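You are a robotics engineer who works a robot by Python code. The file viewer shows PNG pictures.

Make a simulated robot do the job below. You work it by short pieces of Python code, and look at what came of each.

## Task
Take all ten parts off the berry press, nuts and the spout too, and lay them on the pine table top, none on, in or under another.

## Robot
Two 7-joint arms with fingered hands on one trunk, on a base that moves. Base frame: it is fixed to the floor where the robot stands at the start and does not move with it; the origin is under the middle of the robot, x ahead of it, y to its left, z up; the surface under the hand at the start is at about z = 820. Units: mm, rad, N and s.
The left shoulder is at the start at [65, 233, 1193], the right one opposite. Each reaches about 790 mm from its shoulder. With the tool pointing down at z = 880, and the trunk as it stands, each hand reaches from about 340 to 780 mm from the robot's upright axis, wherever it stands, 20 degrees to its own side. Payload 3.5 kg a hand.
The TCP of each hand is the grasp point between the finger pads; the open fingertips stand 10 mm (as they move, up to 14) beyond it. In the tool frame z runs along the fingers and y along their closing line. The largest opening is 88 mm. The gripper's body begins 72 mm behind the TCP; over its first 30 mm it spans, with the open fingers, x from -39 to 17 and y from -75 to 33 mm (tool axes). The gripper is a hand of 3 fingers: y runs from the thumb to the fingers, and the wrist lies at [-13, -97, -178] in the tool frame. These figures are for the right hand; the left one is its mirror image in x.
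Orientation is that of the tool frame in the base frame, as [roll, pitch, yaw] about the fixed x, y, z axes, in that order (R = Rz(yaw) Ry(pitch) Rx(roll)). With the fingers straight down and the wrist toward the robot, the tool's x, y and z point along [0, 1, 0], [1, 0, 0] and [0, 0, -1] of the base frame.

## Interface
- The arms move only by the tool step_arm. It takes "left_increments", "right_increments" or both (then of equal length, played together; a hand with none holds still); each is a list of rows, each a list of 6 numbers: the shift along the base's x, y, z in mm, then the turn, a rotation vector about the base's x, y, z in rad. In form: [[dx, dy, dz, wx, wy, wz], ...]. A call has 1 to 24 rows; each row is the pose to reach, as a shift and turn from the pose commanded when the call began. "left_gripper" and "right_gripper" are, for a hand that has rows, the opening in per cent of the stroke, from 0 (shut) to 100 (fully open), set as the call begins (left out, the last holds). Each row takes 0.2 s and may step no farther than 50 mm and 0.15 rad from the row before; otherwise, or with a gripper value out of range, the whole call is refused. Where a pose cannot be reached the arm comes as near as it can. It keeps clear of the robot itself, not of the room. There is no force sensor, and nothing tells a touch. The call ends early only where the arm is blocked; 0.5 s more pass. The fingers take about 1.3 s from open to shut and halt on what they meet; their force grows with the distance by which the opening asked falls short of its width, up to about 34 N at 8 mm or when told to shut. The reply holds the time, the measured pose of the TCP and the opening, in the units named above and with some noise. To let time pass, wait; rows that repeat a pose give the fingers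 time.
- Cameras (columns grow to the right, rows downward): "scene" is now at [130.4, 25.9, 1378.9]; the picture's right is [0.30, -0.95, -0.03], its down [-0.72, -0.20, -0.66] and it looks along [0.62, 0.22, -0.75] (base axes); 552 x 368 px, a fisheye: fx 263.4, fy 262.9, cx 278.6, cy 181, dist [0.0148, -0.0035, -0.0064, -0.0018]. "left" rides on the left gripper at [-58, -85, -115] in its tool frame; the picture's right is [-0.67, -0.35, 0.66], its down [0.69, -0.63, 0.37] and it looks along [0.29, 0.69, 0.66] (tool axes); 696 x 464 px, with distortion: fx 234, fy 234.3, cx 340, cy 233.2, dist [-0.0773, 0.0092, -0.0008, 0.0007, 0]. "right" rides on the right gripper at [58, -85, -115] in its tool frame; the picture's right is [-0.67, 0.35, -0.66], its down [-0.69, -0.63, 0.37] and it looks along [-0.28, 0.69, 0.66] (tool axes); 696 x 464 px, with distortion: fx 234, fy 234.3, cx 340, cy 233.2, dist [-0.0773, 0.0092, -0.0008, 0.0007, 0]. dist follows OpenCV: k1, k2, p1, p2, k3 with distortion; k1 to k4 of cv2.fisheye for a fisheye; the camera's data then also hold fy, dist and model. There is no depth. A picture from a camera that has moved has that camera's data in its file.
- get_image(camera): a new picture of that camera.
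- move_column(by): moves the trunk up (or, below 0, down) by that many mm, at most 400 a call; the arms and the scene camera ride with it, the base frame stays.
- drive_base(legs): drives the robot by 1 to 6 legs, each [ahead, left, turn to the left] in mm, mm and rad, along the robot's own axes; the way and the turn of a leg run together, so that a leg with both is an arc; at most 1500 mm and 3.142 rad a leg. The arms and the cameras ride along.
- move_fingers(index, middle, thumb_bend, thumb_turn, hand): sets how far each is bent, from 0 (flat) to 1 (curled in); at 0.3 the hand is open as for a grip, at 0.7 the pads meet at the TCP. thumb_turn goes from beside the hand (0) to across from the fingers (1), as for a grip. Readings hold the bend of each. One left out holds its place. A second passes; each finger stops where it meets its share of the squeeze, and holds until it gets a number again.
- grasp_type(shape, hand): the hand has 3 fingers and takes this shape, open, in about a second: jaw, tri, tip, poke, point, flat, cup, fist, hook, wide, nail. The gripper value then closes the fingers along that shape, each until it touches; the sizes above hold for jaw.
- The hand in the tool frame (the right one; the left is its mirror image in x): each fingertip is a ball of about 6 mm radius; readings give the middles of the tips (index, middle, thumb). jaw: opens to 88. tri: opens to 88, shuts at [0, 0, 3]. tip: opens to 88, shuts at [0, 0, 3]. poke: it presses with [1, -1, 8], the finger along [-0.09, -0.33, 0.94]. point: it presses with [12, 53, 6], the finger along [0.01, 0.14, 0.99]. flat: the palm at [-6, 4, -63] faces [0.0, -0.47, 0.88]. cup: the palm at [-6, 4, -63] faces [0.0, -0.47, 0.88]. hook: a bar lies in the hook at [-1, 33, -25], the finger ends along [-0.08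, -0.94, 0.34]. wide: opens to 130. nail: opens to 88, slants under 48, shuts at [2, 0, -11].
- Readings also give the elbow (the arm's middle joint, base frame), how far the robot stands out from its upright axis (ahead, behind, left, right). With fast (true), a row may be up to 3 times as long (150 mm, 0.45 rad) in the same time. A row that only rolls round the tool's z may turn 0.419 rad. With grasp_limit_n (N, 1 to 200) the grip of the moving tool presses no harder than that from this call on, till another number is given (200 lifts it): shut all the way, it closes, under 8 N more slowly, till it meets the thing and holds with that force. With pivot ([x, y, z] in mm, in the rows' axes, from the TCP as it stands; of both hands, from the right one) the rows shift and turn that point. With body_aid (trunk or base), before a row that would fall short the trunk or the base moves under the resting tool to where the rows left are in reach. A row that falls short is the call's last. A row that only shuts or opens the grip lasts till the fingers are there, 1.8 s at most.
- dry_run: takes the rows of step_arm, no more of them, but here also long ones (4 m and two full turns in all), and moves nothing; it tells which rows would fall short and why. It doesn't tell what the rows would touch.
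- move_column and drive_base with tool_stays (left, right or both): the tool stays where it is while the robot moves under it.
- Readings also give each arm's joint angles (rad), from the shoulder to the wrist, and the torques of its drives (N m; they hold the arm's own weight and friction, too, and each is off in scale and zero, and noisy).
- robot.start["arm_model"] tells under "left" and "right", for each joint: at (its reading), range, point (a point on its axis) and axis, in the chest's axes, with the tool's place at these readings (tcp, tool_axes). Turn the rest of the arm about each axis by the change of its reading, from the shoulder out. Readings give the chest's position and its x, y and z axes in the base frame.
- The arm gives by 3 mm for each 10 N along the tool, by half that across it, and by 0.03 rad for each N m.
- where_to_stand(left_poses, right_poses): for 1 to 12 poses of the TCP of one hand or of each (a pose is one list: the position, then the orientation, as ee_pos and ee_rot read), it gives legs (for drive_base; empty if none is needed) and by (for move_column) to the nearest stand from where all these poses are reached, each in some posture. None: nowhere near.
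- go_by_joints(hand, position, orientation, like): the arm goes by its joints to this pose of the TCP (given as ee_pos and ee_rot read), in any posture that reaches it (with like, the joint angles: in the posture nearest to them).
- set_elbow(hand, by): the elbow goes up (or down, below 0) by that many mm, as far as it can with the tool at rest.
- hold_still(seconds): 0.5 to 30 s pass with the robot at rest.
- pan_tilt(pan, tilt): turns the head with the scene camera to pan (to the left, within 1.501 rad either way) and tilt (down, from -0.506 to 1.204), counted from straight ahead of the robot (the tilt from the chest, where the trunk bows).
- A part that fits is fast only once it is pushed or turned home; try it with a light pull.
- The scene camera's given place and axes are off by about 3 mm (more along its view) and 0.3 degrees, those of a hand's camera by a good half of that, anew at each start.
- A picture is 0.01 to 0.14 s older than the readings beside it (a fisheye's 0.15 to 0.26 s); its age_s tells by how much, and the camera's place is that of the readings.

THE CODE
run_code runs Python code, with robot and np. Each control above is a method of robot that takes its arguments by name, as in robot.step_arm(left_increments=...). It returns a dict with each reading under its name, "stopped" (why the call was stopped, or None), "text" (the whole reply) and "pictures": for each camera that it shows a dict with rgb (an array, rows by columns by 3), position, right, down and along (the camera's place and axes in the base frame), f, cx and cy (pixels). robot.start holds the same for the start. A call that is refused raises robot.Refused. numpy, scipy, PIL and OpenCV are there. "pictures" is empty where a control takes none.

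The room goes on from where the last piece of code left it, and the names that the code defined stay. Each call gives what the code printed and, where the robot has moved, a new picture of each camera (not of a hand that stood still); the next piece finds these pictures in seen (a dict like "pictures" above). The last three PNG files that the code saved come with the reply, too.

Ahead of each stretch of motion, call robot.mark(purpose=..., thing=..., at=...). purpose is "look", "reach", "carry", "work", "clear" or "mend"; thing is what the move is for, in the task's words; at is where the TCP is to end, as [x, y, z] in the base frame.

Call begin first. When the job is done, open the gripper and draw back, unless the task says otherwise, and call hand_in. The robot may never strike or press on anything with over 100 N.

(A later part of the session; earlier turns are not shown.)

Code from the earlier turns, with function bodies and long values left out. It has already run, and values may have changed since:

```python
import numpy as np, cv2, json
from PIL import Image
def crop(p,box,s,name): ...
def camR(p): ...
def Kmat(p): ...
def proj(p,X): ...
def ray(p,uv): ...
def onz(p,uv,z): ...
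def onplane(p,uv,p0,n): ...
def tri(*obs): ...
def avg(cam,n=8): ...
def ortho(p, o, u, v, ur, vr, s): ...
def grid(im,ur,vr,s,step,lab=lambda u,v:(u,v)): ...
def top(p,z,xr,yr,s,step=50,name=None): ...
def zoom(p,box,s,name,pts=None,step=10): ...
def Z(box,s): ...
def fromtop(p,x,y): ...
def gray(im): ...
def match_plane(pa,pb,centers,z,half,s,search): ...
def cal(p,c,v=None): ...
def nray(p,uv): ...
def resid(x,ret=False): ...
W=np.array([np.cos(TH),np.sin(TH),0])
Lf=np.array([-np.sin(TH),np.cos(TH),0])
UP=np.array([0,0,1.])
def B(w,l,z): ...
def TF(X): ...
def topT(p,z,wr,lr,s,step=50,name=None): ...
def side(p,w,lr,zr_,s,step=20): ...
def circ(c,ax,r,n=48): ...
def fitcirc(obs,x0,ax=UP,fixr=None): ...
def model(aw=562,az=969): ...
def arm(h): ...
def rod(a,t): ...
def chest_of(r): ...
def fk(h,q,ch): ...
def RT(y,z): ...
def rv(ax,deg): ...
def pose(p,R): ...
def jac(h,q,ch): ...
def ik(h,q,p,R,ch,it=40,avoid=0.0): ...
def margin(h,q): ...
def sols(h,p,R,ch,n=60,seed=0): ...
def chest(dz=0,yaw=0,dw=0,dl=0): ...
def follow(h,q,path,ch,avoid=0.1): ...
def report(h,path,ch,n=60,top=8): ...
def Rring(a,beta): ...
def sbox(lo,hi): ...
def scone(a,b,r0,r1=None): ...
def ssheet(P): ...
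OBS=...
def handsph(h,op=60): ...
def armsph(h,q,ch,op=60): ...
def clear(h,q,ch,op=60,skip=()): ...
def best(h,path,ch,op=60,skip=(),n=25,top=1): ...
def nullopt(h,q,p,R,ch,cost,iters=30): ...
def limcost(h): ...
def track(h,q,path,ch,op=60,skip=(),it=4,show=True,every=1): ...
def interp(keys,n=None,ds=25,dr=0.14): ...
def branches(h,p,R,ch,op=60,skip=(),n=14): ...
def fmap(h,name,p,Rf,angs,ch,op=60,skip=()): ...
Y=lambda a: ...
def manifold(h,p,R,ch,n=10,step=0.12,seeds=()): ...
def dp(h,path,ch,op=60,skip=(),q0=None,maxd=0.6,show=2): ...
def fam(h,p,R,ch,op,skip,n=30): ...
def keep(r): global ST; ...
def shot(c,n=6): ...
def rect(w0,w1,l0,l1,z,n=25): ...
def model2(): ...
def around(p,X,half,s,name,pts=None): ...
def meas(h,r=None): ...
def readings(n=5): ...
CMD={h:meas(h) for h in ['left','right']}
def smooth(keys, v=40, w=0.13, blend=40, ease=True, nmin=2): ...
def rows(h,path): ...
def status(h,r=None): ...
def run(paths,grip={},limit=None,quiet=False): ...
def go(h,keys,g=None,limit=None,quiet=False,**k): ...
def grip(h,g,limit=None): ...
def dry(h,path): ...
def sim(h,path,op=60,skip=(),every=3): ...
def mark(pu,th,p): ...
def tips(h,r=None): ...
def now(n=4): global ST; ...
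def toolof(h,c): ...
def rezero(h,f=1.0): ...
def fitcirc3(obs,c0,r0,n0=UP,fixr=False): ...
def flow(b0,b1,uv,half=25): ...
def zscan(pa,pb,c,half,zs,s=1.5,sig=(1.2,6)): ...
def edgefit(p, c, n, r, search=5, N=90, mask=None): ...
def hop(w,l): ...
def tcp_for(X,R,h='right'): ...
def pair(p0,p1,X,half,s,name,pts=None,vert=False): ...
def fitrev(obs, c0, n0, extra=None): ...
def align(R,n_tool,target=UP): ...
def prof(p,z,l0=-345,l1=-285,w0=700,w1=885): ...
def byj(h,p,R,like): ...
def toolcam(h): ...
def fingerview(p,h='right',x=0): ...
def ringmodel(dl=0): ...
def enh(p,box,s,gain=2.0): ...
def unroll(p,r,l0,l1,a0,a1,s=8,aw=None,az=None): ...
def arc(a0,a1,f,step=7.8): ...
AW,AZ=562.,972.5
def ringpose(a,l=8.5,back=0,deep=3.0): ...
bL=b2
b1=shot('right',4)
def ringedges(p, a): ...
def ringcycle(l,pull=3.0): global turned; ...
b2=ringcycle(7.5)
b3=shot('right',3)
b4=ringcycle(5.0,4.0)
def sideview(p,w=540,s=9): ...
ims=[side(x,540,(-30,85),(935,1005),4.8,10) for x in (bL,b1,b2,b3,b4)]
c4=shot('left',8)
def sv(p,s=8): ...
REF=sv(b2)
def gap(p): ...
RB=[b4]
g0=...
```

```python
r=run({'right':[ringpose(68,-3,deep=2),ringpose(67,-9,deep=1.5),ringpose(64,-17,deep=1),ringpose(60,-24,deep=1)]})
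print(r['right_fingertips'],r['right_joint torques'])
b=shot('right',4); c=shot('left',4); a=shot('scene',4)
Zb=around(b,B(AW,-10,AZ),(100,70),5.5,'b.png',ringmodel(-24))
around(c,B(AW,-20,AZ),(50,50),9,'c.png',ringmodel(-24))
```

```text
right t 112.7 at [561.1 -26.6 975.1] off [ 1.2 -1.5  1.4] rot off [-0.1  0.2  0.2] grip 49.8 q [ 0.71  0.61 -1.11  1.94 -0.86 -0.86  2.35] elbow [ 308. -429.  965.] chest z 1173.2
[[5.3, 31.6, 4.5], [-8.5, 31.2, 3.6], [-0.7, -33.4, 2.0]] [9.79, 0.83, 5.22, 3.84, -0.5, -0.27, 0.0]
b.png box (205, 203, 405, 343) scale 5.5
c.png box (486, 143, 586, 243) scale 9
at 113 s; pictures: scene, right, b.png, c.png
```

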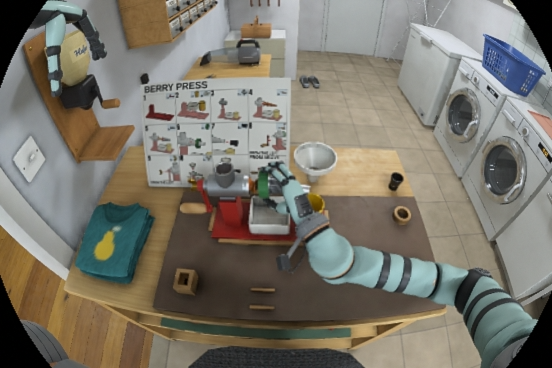

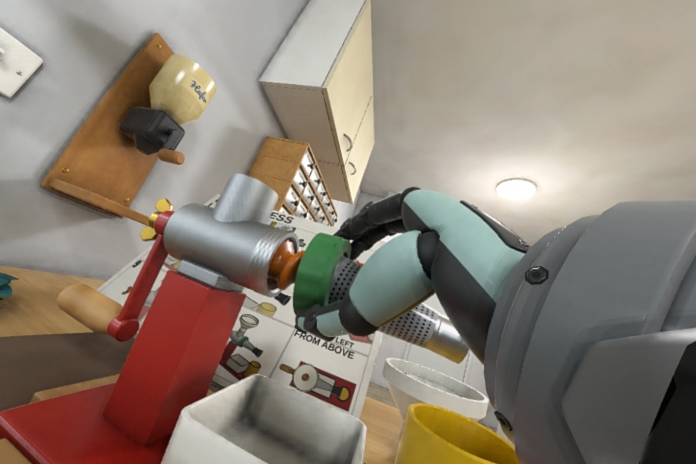

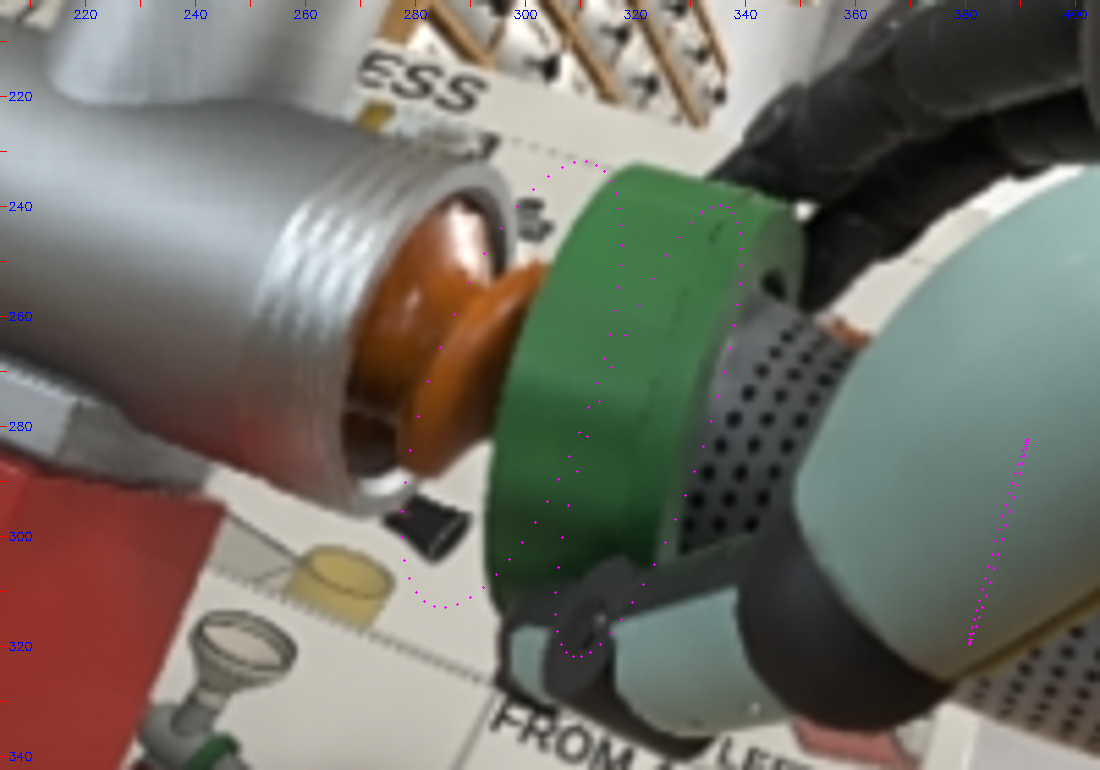

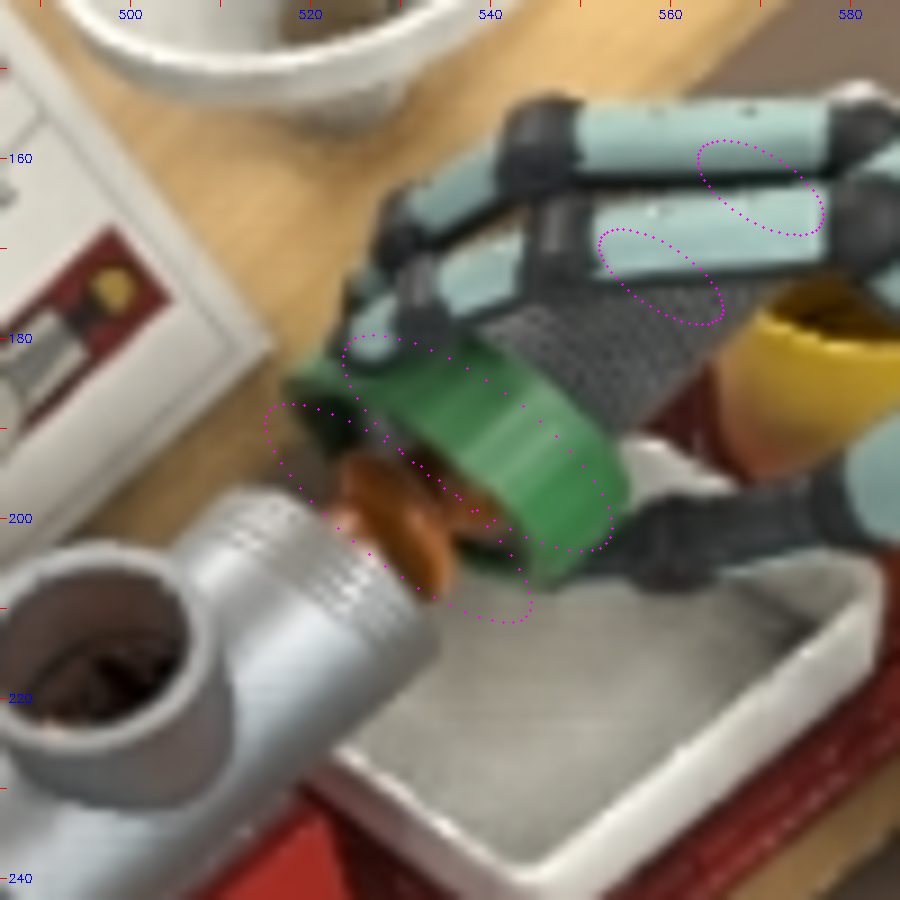

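```python
b=shot('right',8); a=shot('scene',8); c=shot('left',8)
def screenmodel(l0,dz0=0,dz1=0): return np.vstack([circ(B(AW,l0+l,AZ+dz0+(dz1-dz0)*l/-88),Lf,r_) for l,r_ in [(-4,20),(-66,12),(-88,11.7)]])
zoom(b,(300,220,490,380),6,'b.png',screenmodel(-24))
Image.fromarray(np.vstack([side(b,AW,(-130,40),(930,1010),6.5,10),side(a,AW,(-130,40),(930,1010),6.5,10)])).save('a.png')
print([TF(t) for t in tips('right')])
```

```text
[array([ 576.8,  -19.6, 1002.5]), array([584. , -30.5, 997.9]), array([546. , -25.9, 945.2])]
at 113 s; pictures: b.png, a.png
```

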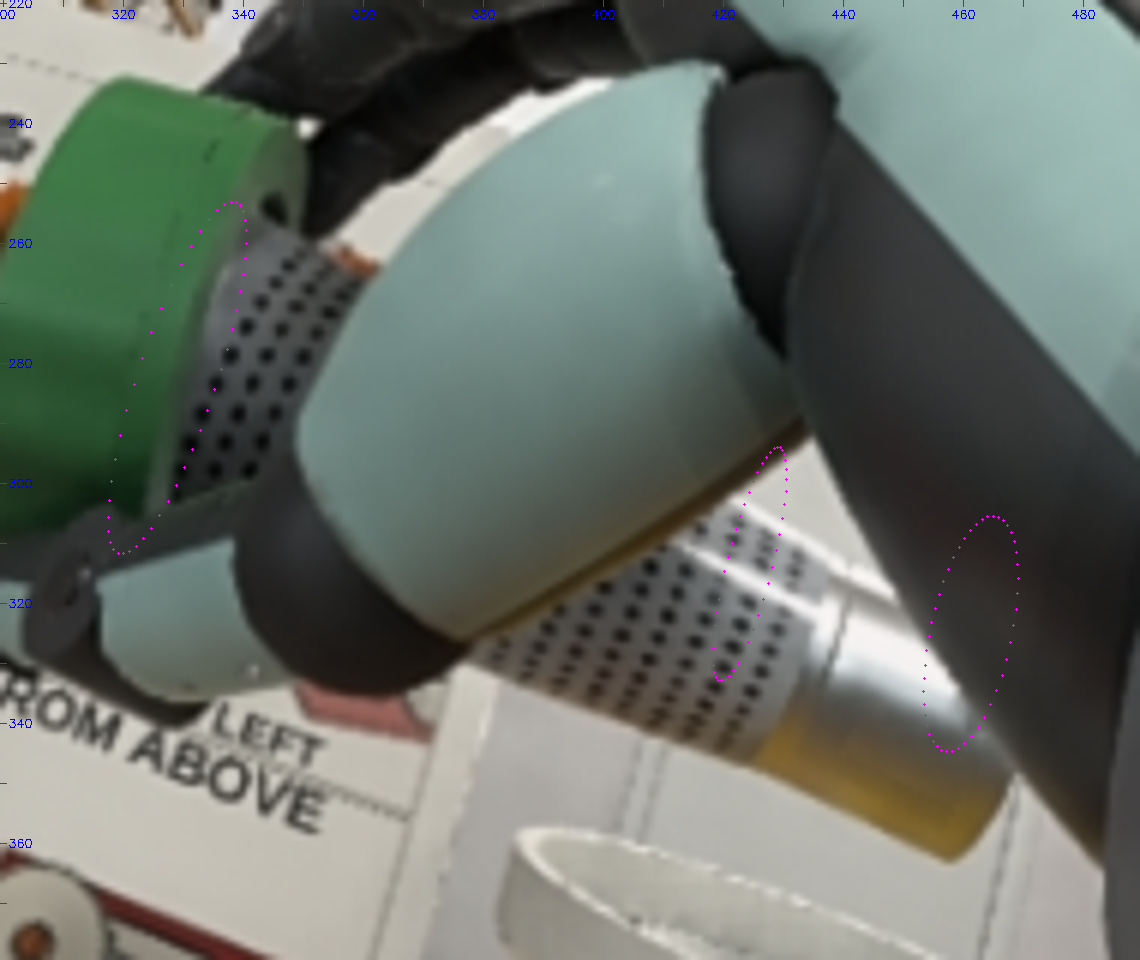

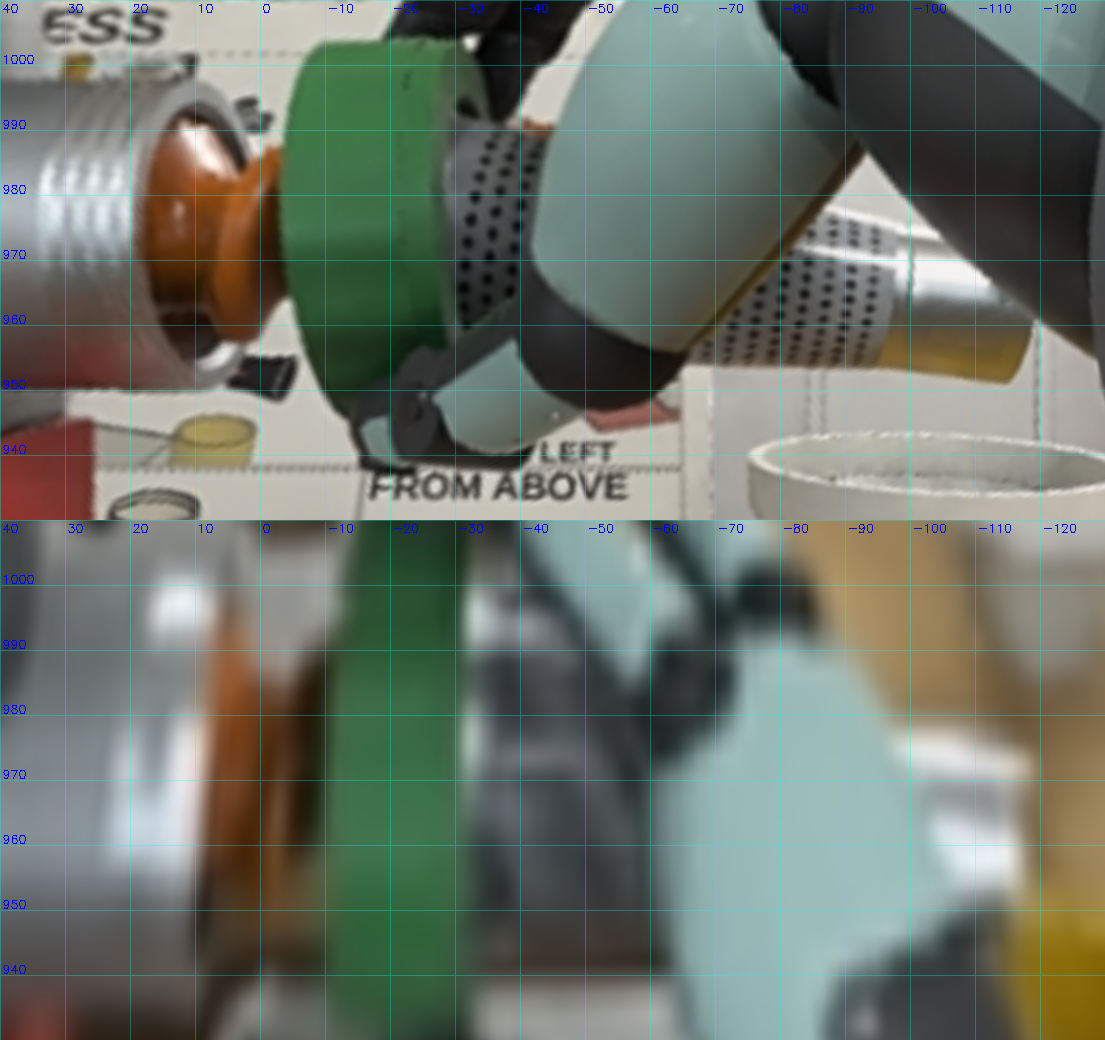

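```python
mark('mend','screen',ringpose(60,-3,deep=1)[0])
r=run({'right':[ringpose(60,l,deep=1) for l in (-21,-16,-11,-7,-4,-3)]}); print(r['right_fingertips'],r['right_joint torques'])
b=shot('right',6); a=shot('scene',6); c=shot('left',6)
Image.fromarray(np.vstack([side(b,AW,(-130,40),(930,1010),6.5,10),side(a,AW,(-130,40),(930,1010),6.5,10)])).save('a.png')
around(c,B(AW,-20,AZ),(50,50),9,'c.png')
```

```text
right t 114.3 at [559.3  -5.4 973.5] off [-0.5 -1.3 -0.2] rot off [-0.  -0.   0.1] grip 51.1 q [ 0.74  0.55 -1.12  1.9  -0.84 -0.88  2.33] elbow [ 314. -411.  962.] chest z 1173.5
[[3.7, 32.1, 3.3], [-8.5, 31.2, 3.6], [0.9, -32.8, 3.3]] [10.16, -0.03, 5.23, 4.12, -0.41, -0.1, -0.03]
c.png box (485, 143, 585, 243) scale 9
at 114 s; pictures: scene, right, a.png, c.png
```

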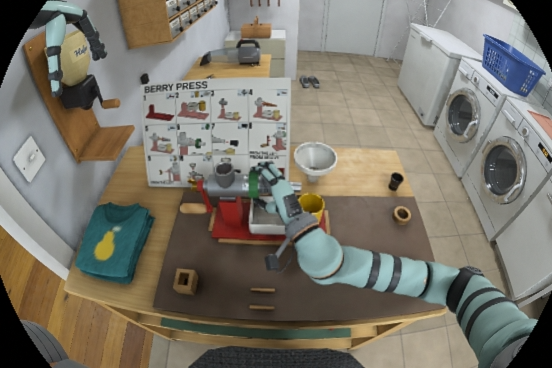

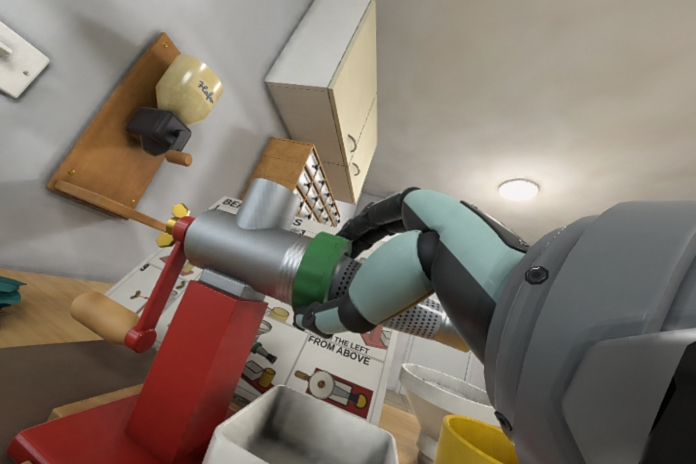

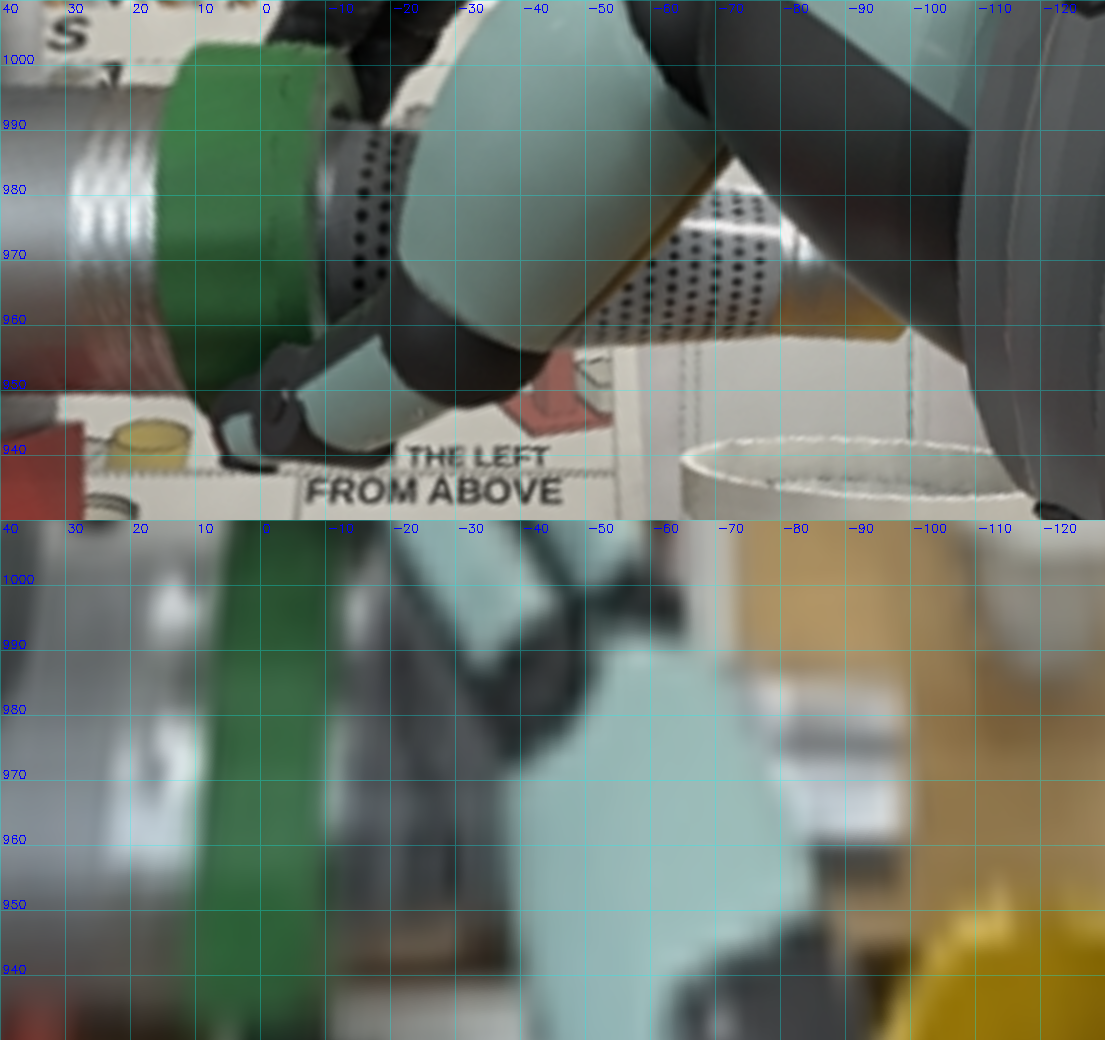

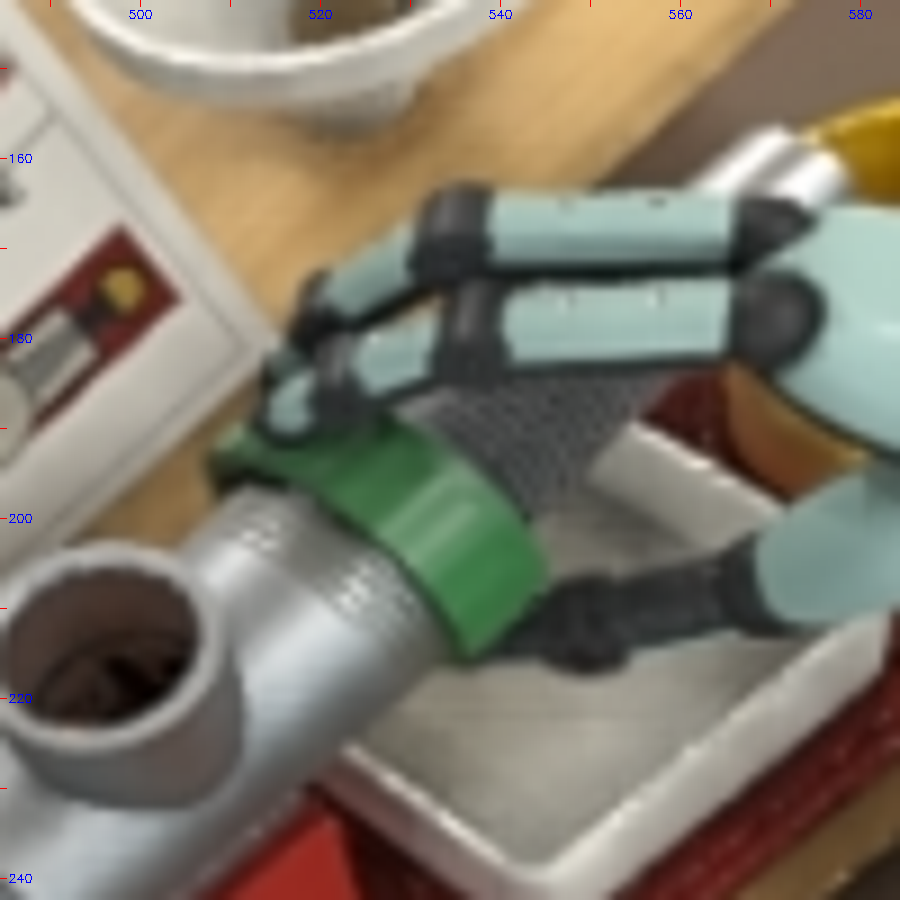

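```python
mark('clear','ring nut',CMD['right'][0])
r=grip('right',56)
b2=shot('right',6); a2=shot('scene',6)
Image.fromarray(np.vstack([side(b2,AW,(-130,40),(930,1010),6.5,10),side(a2,AW,(-130,40),(930,1010),6.5,10)])).save('a.png')
_hs=handsph
def handsph(h,op=60):
    H=_hs(h,op); e=np.array([[-6,-22,-58,20.],[-6,10,-72,20],[-6,30,-58,15]])
    if h=='left': e[:,0]*=-1
    return np.vstack([H,e])
OBS['screen']=lambda P:np.minimum(scone([AW,-14,972],[AW,-77,970],20,12)(P),scone([AW,-77,970],[AW,-99,969.5],11.7)(P))
OBS['ring']=scone([AW,-12,972],[AW,8,972],29)
def axpose(a,be,l,z=None,w=None):
    R=Rring(a,be); return tcp_for(B(w or AW,l,z or AZ),R),R
ch=chest_of(ST)
for aN,bN in [(-40,72),(-30,65),(-20,60),(-45,80)]:
    path=smooth([CMD['right'],axpose(20,42,-35),axpose(aN*.6,45,-72),axpose(aN,bN,-88,970)],v=20,blend=30)
    Q,E=follow('right',np.array(ST['right_joint angles']),path+interp([path[-1],axpose(aN,bN,-190,975)]),ch)
    n=len(path); print(aN,bN,Q[n-1].round(2),Q[-1].round(2),'min margin',min(margin('right',q).min() for q in Q).round(2),TF(fk('right',Q[n-1],ch)[2][3]).round(),TF(fk('right',Q[-1],ch)[2][3]).round(),min(clear('right',q,ch,60,('ring',))[0] for q in Q[:n]),min(clear('right',q,ch,30,('ring','screen'))[0] for q in Q[n:]))
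```

```text
right t 115.6 at [559.5  -5.5 973.1] off [-0.4 -1.4 -0.6] rot off [-0.  -0.   0.1] grip 74.4 q [ 0.74  0.55 -1.12  1.9  -0.84 -0.88  2.33] elbow [ 314. -411.  962.] chest z 1173.5
-40 72 [ 0.93  0.91 -0.9   1.83  1.66 -0.8   1.93] [ 0.78  1.12 -0.75  1.81  2.04 -0.86  1.57] min margin 0.43 [ 338. -488. 1065.] [ 288. -539. 1082.] (9, 'screen', 10) (21, 'cup', 7)
-30 65 [ 0.96  0.92 -0.92  1.87  1.54 -0.8   1.87] [ 0.82  1.15 -0.8   1.86  1.93 -0.8   1.47] min margin 0.43 [ 341. -488. 1072.] [ 290. -542. 1094.] (9, 'screen', 10) (29, 'cup', 6)
-20 60 [ 0.97  0.94 -0.94  1.92  1.34 -0.78  1.87] [ 0.86  1.2  -0.87  1.92  1.75 -0.67  1.42] min margin 0.43 [ 341. -490. 1075.] [ 289. -547. 1109.] (9, 'screen', 10) (33, 'cup', 5)
-45 80 [ 0.87  0.91 -0.88  1.85  1.63 -0.72  2.03] [ 0.72  1.11 -0.71  1.83  2.05 -0.79  1.64] min margin 0.43 [ 327. -492. 1053.] [ 277. -541. 1072.] (8, 'cup', 7) (14, 'cup', 7)
at 116 s; pictures: scene, right, a.png
```

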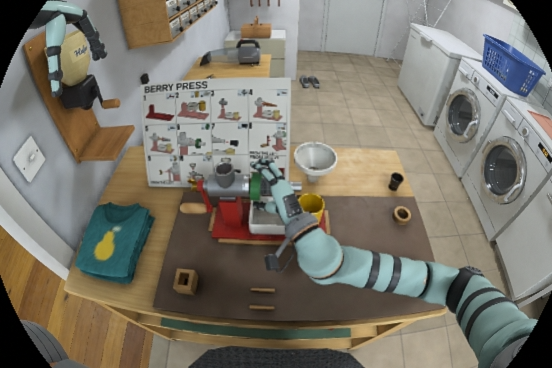

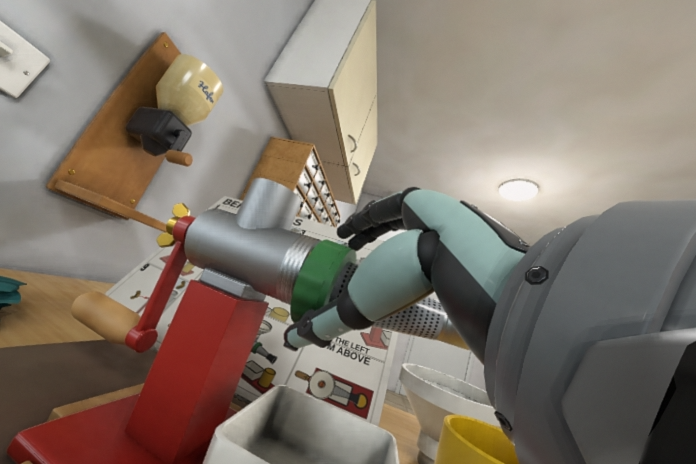

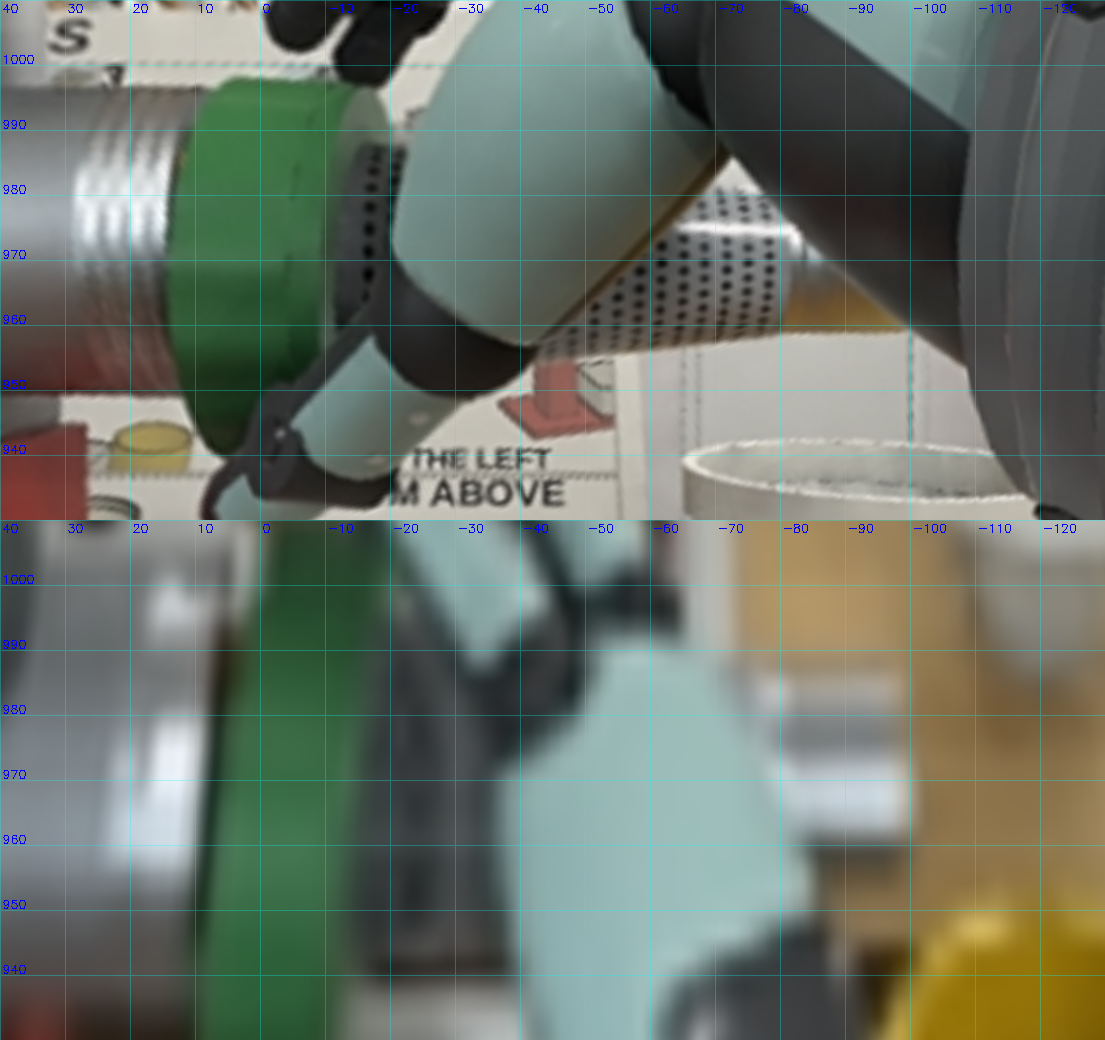

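```python
def rp(a,l,z,w=None,deep=1.5):
    p,R=ringpose(a,l,deep=deep); return p+UP*(z-AZ)+W*((w or AW)-AW),R
mark('reach','ring nut',rp(5,-5,968.3)[0])
r=run({'right':arc(60,5,lambda a:rp(a,-3-2*(60-a)/55,972.5-4.2*min(1,(60-a)/25)),8.4)})
b=shot('right',4); c=shot('left',4); a=shot('scene',4); print([TF(t) for t in tips('right')])
def rm(l,z,w=None): return np.vstack([circ(B(w or AW,l+d,z),Lf,28.5) for d in (-9.7,9.7)])
around(b,B(AW,-25,AZ),(95,65),6,'b.png',np.vstack([rm(-5,968.3),tips('right')]))
around(c,B(AW,-20,AZ),(50,50),9,'c.png',rm(-5,968.3))
```

```text
right t 117.6 at [562.4  -8.1 971.4] off [ 0.6 -2.   1.2] rot off [-0.2  0.  -0. ] grip 74.2 q [ 1.04  0.64 -1.01  1.98  0.77 -1.2   2.1 ] elbow [ 376. -410. 1046.] chest z 1174.4
[array([604. ,  -2.1, 976.3]), array([605.2, -12.6, 967.1]), array([519.1,  -6.4, 964.3])]
b.png box (256, 219, 446, 349) scale 6
c.png box (486, 143, 586, 243) scale 9
at 118 s; pictures: scene, right, b.png, c.png
```

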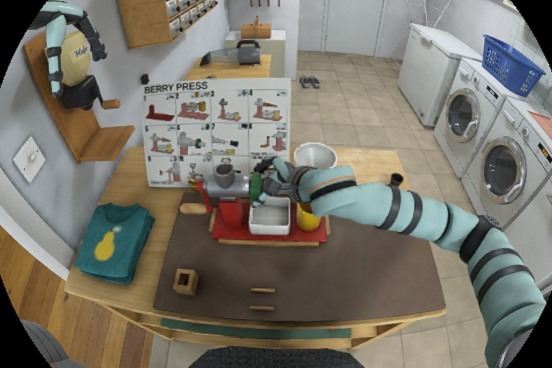

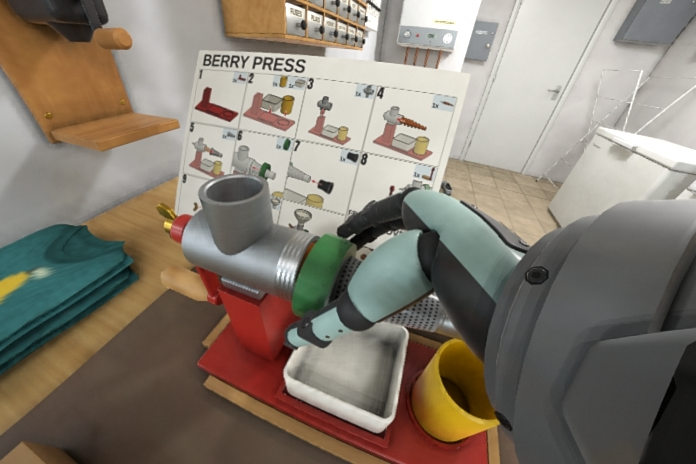

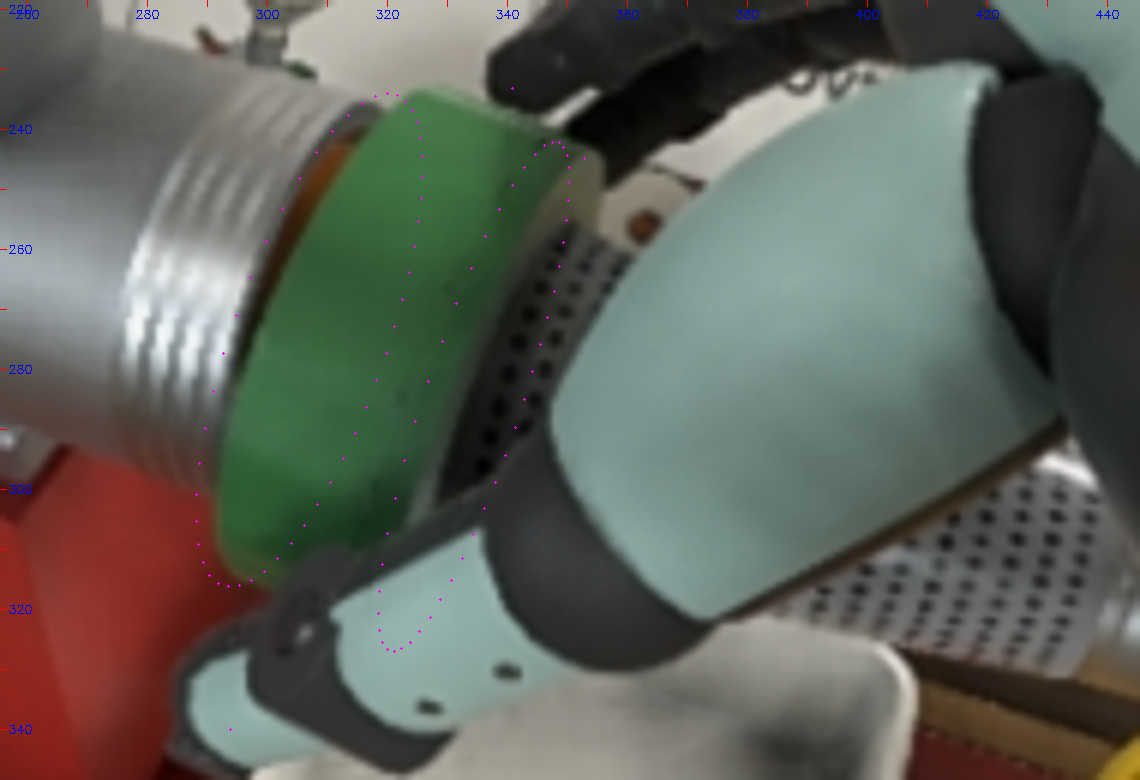

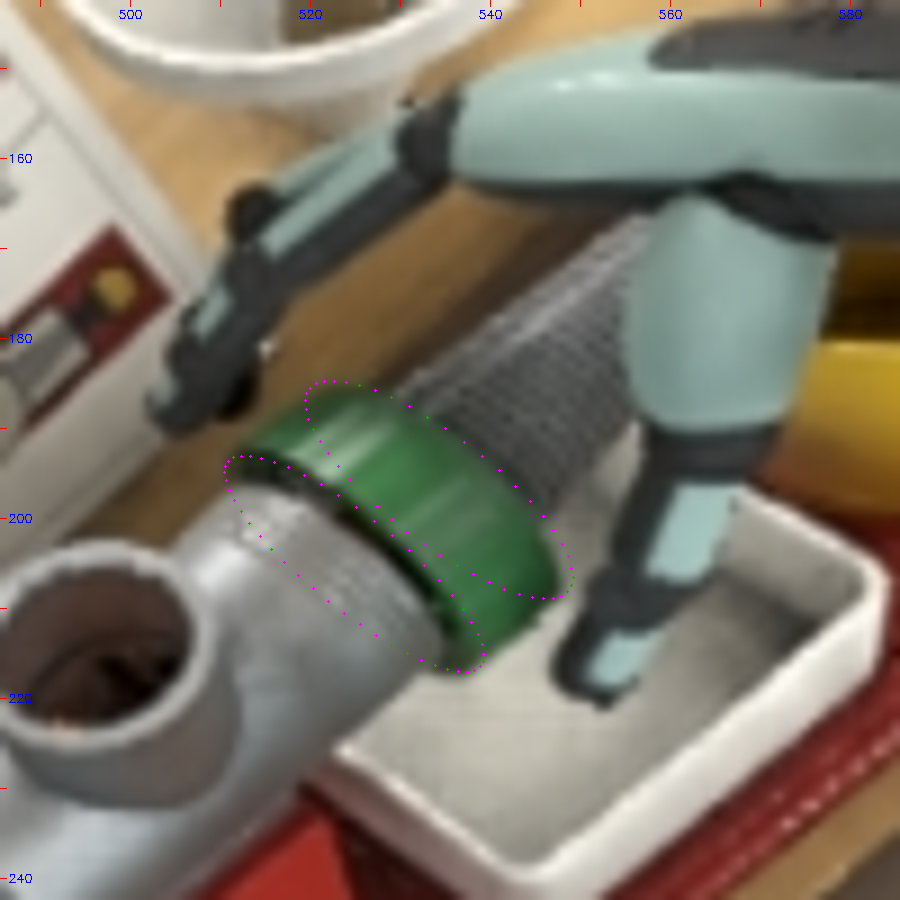

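```python
r=grip('right',0,limit=12); print(r['right_fingertips'],[TF(t) for t in tips('right')])
b0=shot('right',4); c0=shot('left',4)
mark('work','ring nut',rp(5,-125,968)[0])
r=run({'right':[rp(5,-8,968.0),rp(5,-13,967.6),rp(5,-17,967.3),rp(5,-19,967.2)]}); print([TF(t) for t in tips('right')])
b1=shot('right',4); c1=shot('left',4)
Image.fromarray(np.vstack([side(x,AW,(-110,30),(925,1020),5,10) for x in (b,b0,b1)])).save('a.png')
pair(c0,c1,B(AW,-30,AZ),(45,45),6,'c.png')
```

```text
right t 118.9 at [562.3  -8.2 971.4] off [ 0.5 -2.1  1.2] rot off [-0.3 -0.1  0. ] grip 54.7 q [ 1.04  0.64 -1.01  1.98  0.77 -1.2   2.1 ] elbow [ 376. -410. 1046.] chest z 1174.4
[[5.0, 31.3, 2.3], [-8.8, 30.7, 3.0], [0.3, -36.4, 3.4]] [array([593.3,  -2.9, 975.8]), array([593.6, -12.7, 966.1]), array([526.2,  -5.7, 965.8])]
right t 120.0 at [562.2 -20.1 968.9] off [ 0.4 -0.  -0.2] rot off [-0.3 -0.1  0. ] grip 53.0 q [ 1.02  0.68 -1.    2.    0.78 -1.18  2.08] elbow [ 372. -420. 1045.] chest z 1174.4
[array([591.9, -14.5, 972.5]), array([593.2, -24.5, 963.2]), array([528. , -18.1, 965.2])]
at 120 s; pictures: scene, right, a.png, c.png
```

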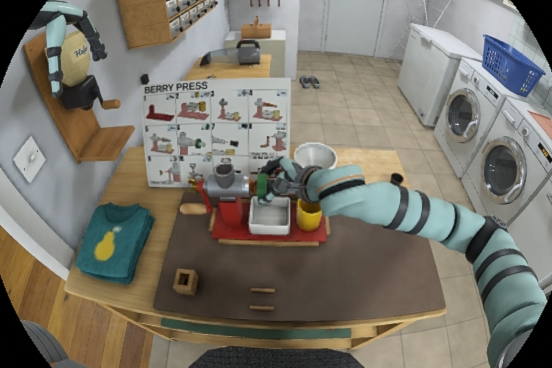

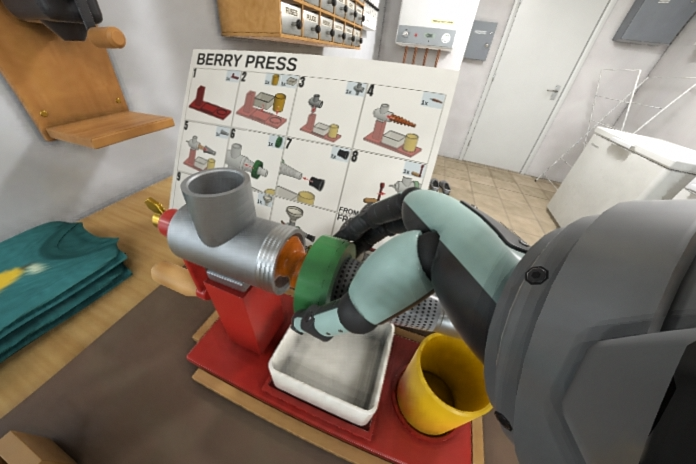

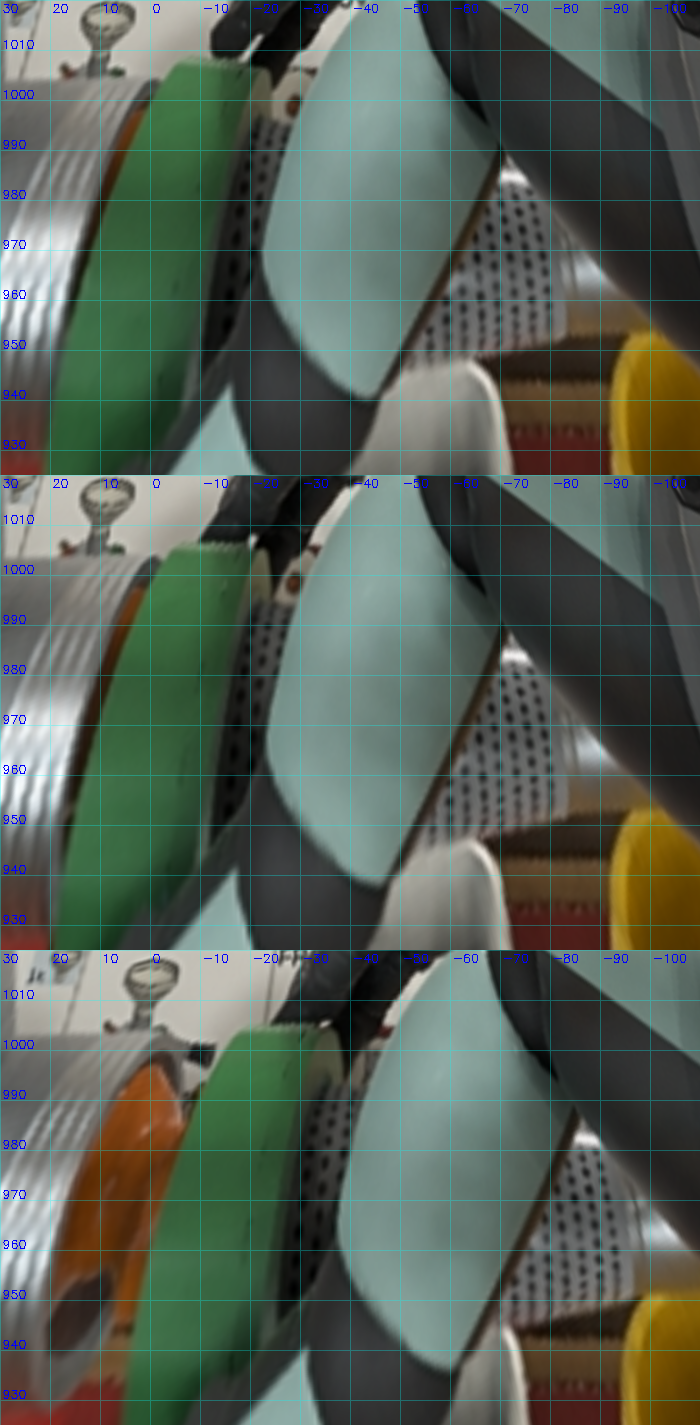

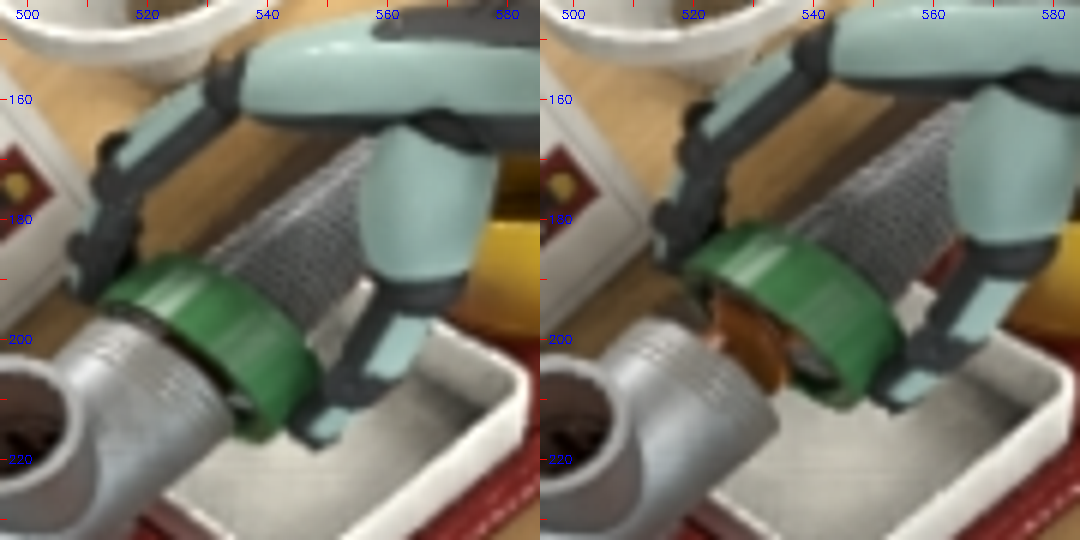

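```python
mark('mend','screen',rp(5,-4,969)[0])
r=run({'right':[rp(5,-16,967.6),rp(5,-10,968.3),rp(5,-5.5,969),rp(5,-4,969.3)]})
r=grip('right',56)
b=shot('right',4)
Image.fromarray(np.vstack([side(x,AW,(-110,30),(925,1020),5,10) for x in (b0,b)])).save('a.png')
ch=chest_of(ST)
aN,bN=-35,72
path=smooth([CMD['right'],axpose(-5,44,-50,970),axpose(-22,52,-82,970),axpose(aN,bN,-90,970)],v=20,blend=24)
sim('right',path,72,('ring',),2)
```

```text
right t 121.2 at [562.7  -7.4 971. ] off [ 0.9 -2.3 -0.2] rot off [-0.3 -0.1  0. ] grip 53.0 q [ 1.05  0.64 -1.02  1.99  0.77 -1.2   2.11] elbow [ 381. -410. 1052.] chest z 1174.1
right t 122.5 at [562.6  -7.1 971. ] off [ 0.8 -2.  -0.2] rot off [-0.3 -0.1  0. ] grip 74.4 q [ 1.05  0.64 -1.02  1.99  0.77 -1.2   2.11] elbow [ 380. -413. 1046.] chest z 1174.2
[562. -14. 972.] [ 1.05  0.66 -1.01  1.98  0.82 -1.17  2.09] m0.54  [ 379. -417. 1050.] [(11, 'screen', 22), (28, 'body', 0)]
[562. -51. 973.] [ 1.06  0.79 -0.98  1.98  1.06 -1.09  2.01] m0.54  [ 370. -450. 1070.] [(15, 'screen', 22), (60, 'cup', 5)]
[563. -77. 973.] [ 1.05  0.88 -0.96  1.91  1.36 -0.99  1.91] m0.60  [ 362. -471. 1084.] [(20, 'screen', 22), (38, 'cup', 5)]
[563. -88. 973.] [ 0.98  0.91 -0.92  1.88  1.5  -0.88  1.89] m0.64  [ 347. -483. 1074.] [(22, 'screen', 11), (27, 'cup', 5)]
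[563. -92. 972.] [ 0.9   0.91 -0.88  1.87  1.55 -0.78  1.9 ] m0.65  [ 333. -490. 1059.] [(20, 'cup', 6), (22, 'screen', 11)]
[563. -93. 972.] [ 0.89  0.91 -0.87  1.87  1.56 -0.76  1.91] m0.65  [ 330. -491. 1056.] [(19, 'cup', 6), (22, 'screen', 11)]
least (11, 'screen', 22)
at 123 s; pictures: scene, right, a.png
```

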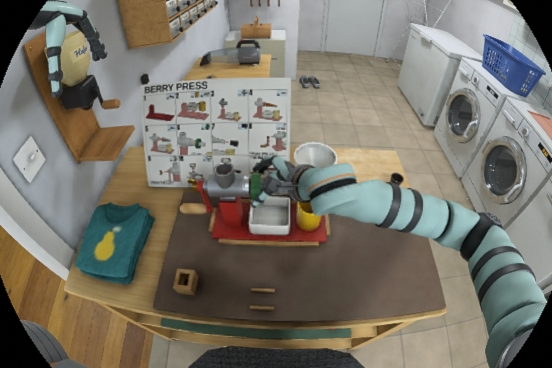

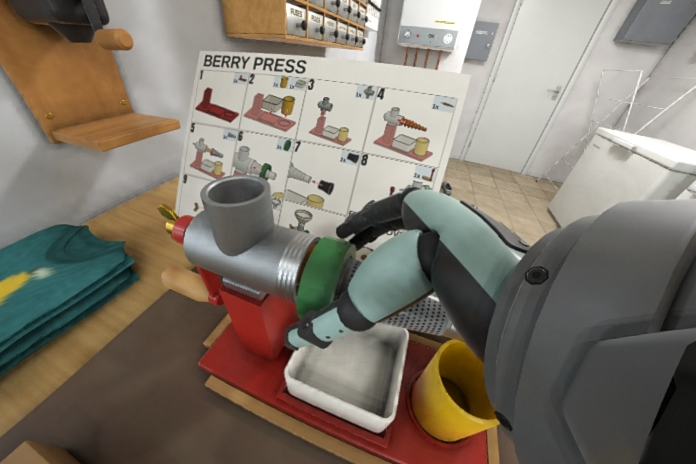

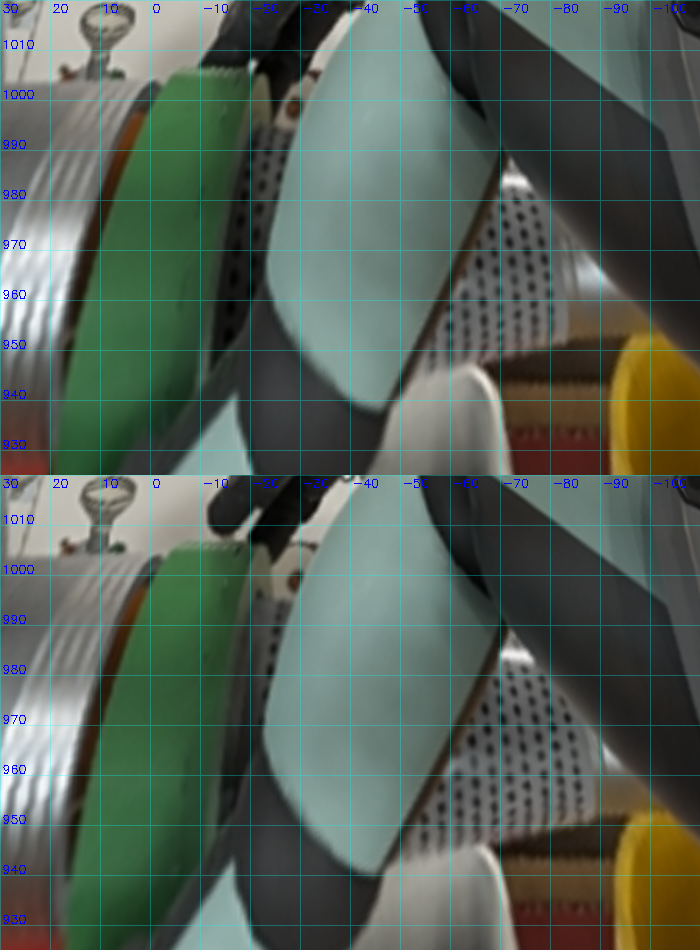

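```python
OBS['screen']=lambda P:np.minimum(scone([AW,-20,969],[AW,-85,969],20,12)(P),scone([AW,-85,969],[AW,-108,968.5],11.7)(P))
path=smooth([CMD['right'],axpose(-5,44,-55,969),axpose(-22,52,-88,969),axpose(aN,bN,-95,969)],v=20,blend=24)
mark('reach','screen',path[-1][0])
r=run({'right':path},{'right':46}); print([TF(t) for t in tips('right')])
b=shot('right',4); c=shot('left',4); a=shot('scene',4)
def scm(l_end,z=969,w=None): return np.vstack([circ(B(w or AW,l_end+s,z),Lf,r_) for s,r_ in [(0,11.7),(21,11.7),(84,20)]])
Zb=around(b,B(AW,-65,AZ),(85,60),6.5,'b.png',np.vstack([scm(-106),tips('right')]))
Zc=around(c,B(AW,-55,AZ),(50,50),9,'c.png',scm(-106))
Za=around(a,B(AW,-55,AZ),(50,30),10,'a.png',scm(-106))
```

```text
right t 125.6 at [563.9 -97.6 970.7] off [ 0.5  0.1 -0.3] rot off [0.  0.1 0.3] grip 61.9 q [ 0.88  0.93 -0.86  1.87  1.59 -0.76  1.88] elbow [ 327. -494. 1059.] chest z 1175.4
[array([595.5, -92.5, 953.8]), array([588. , -97.1, 942.3]), array([532.9, -95.1, 991.4])]
b.png box (203, 222, 373, 342) scale 6.5
c.png box (503, 127, 603, 227) scale 9
a.png box (229, 155, 329, 215) scale 10
at 126 s; pictures: scene, right, b.png, c.png, a.png
```

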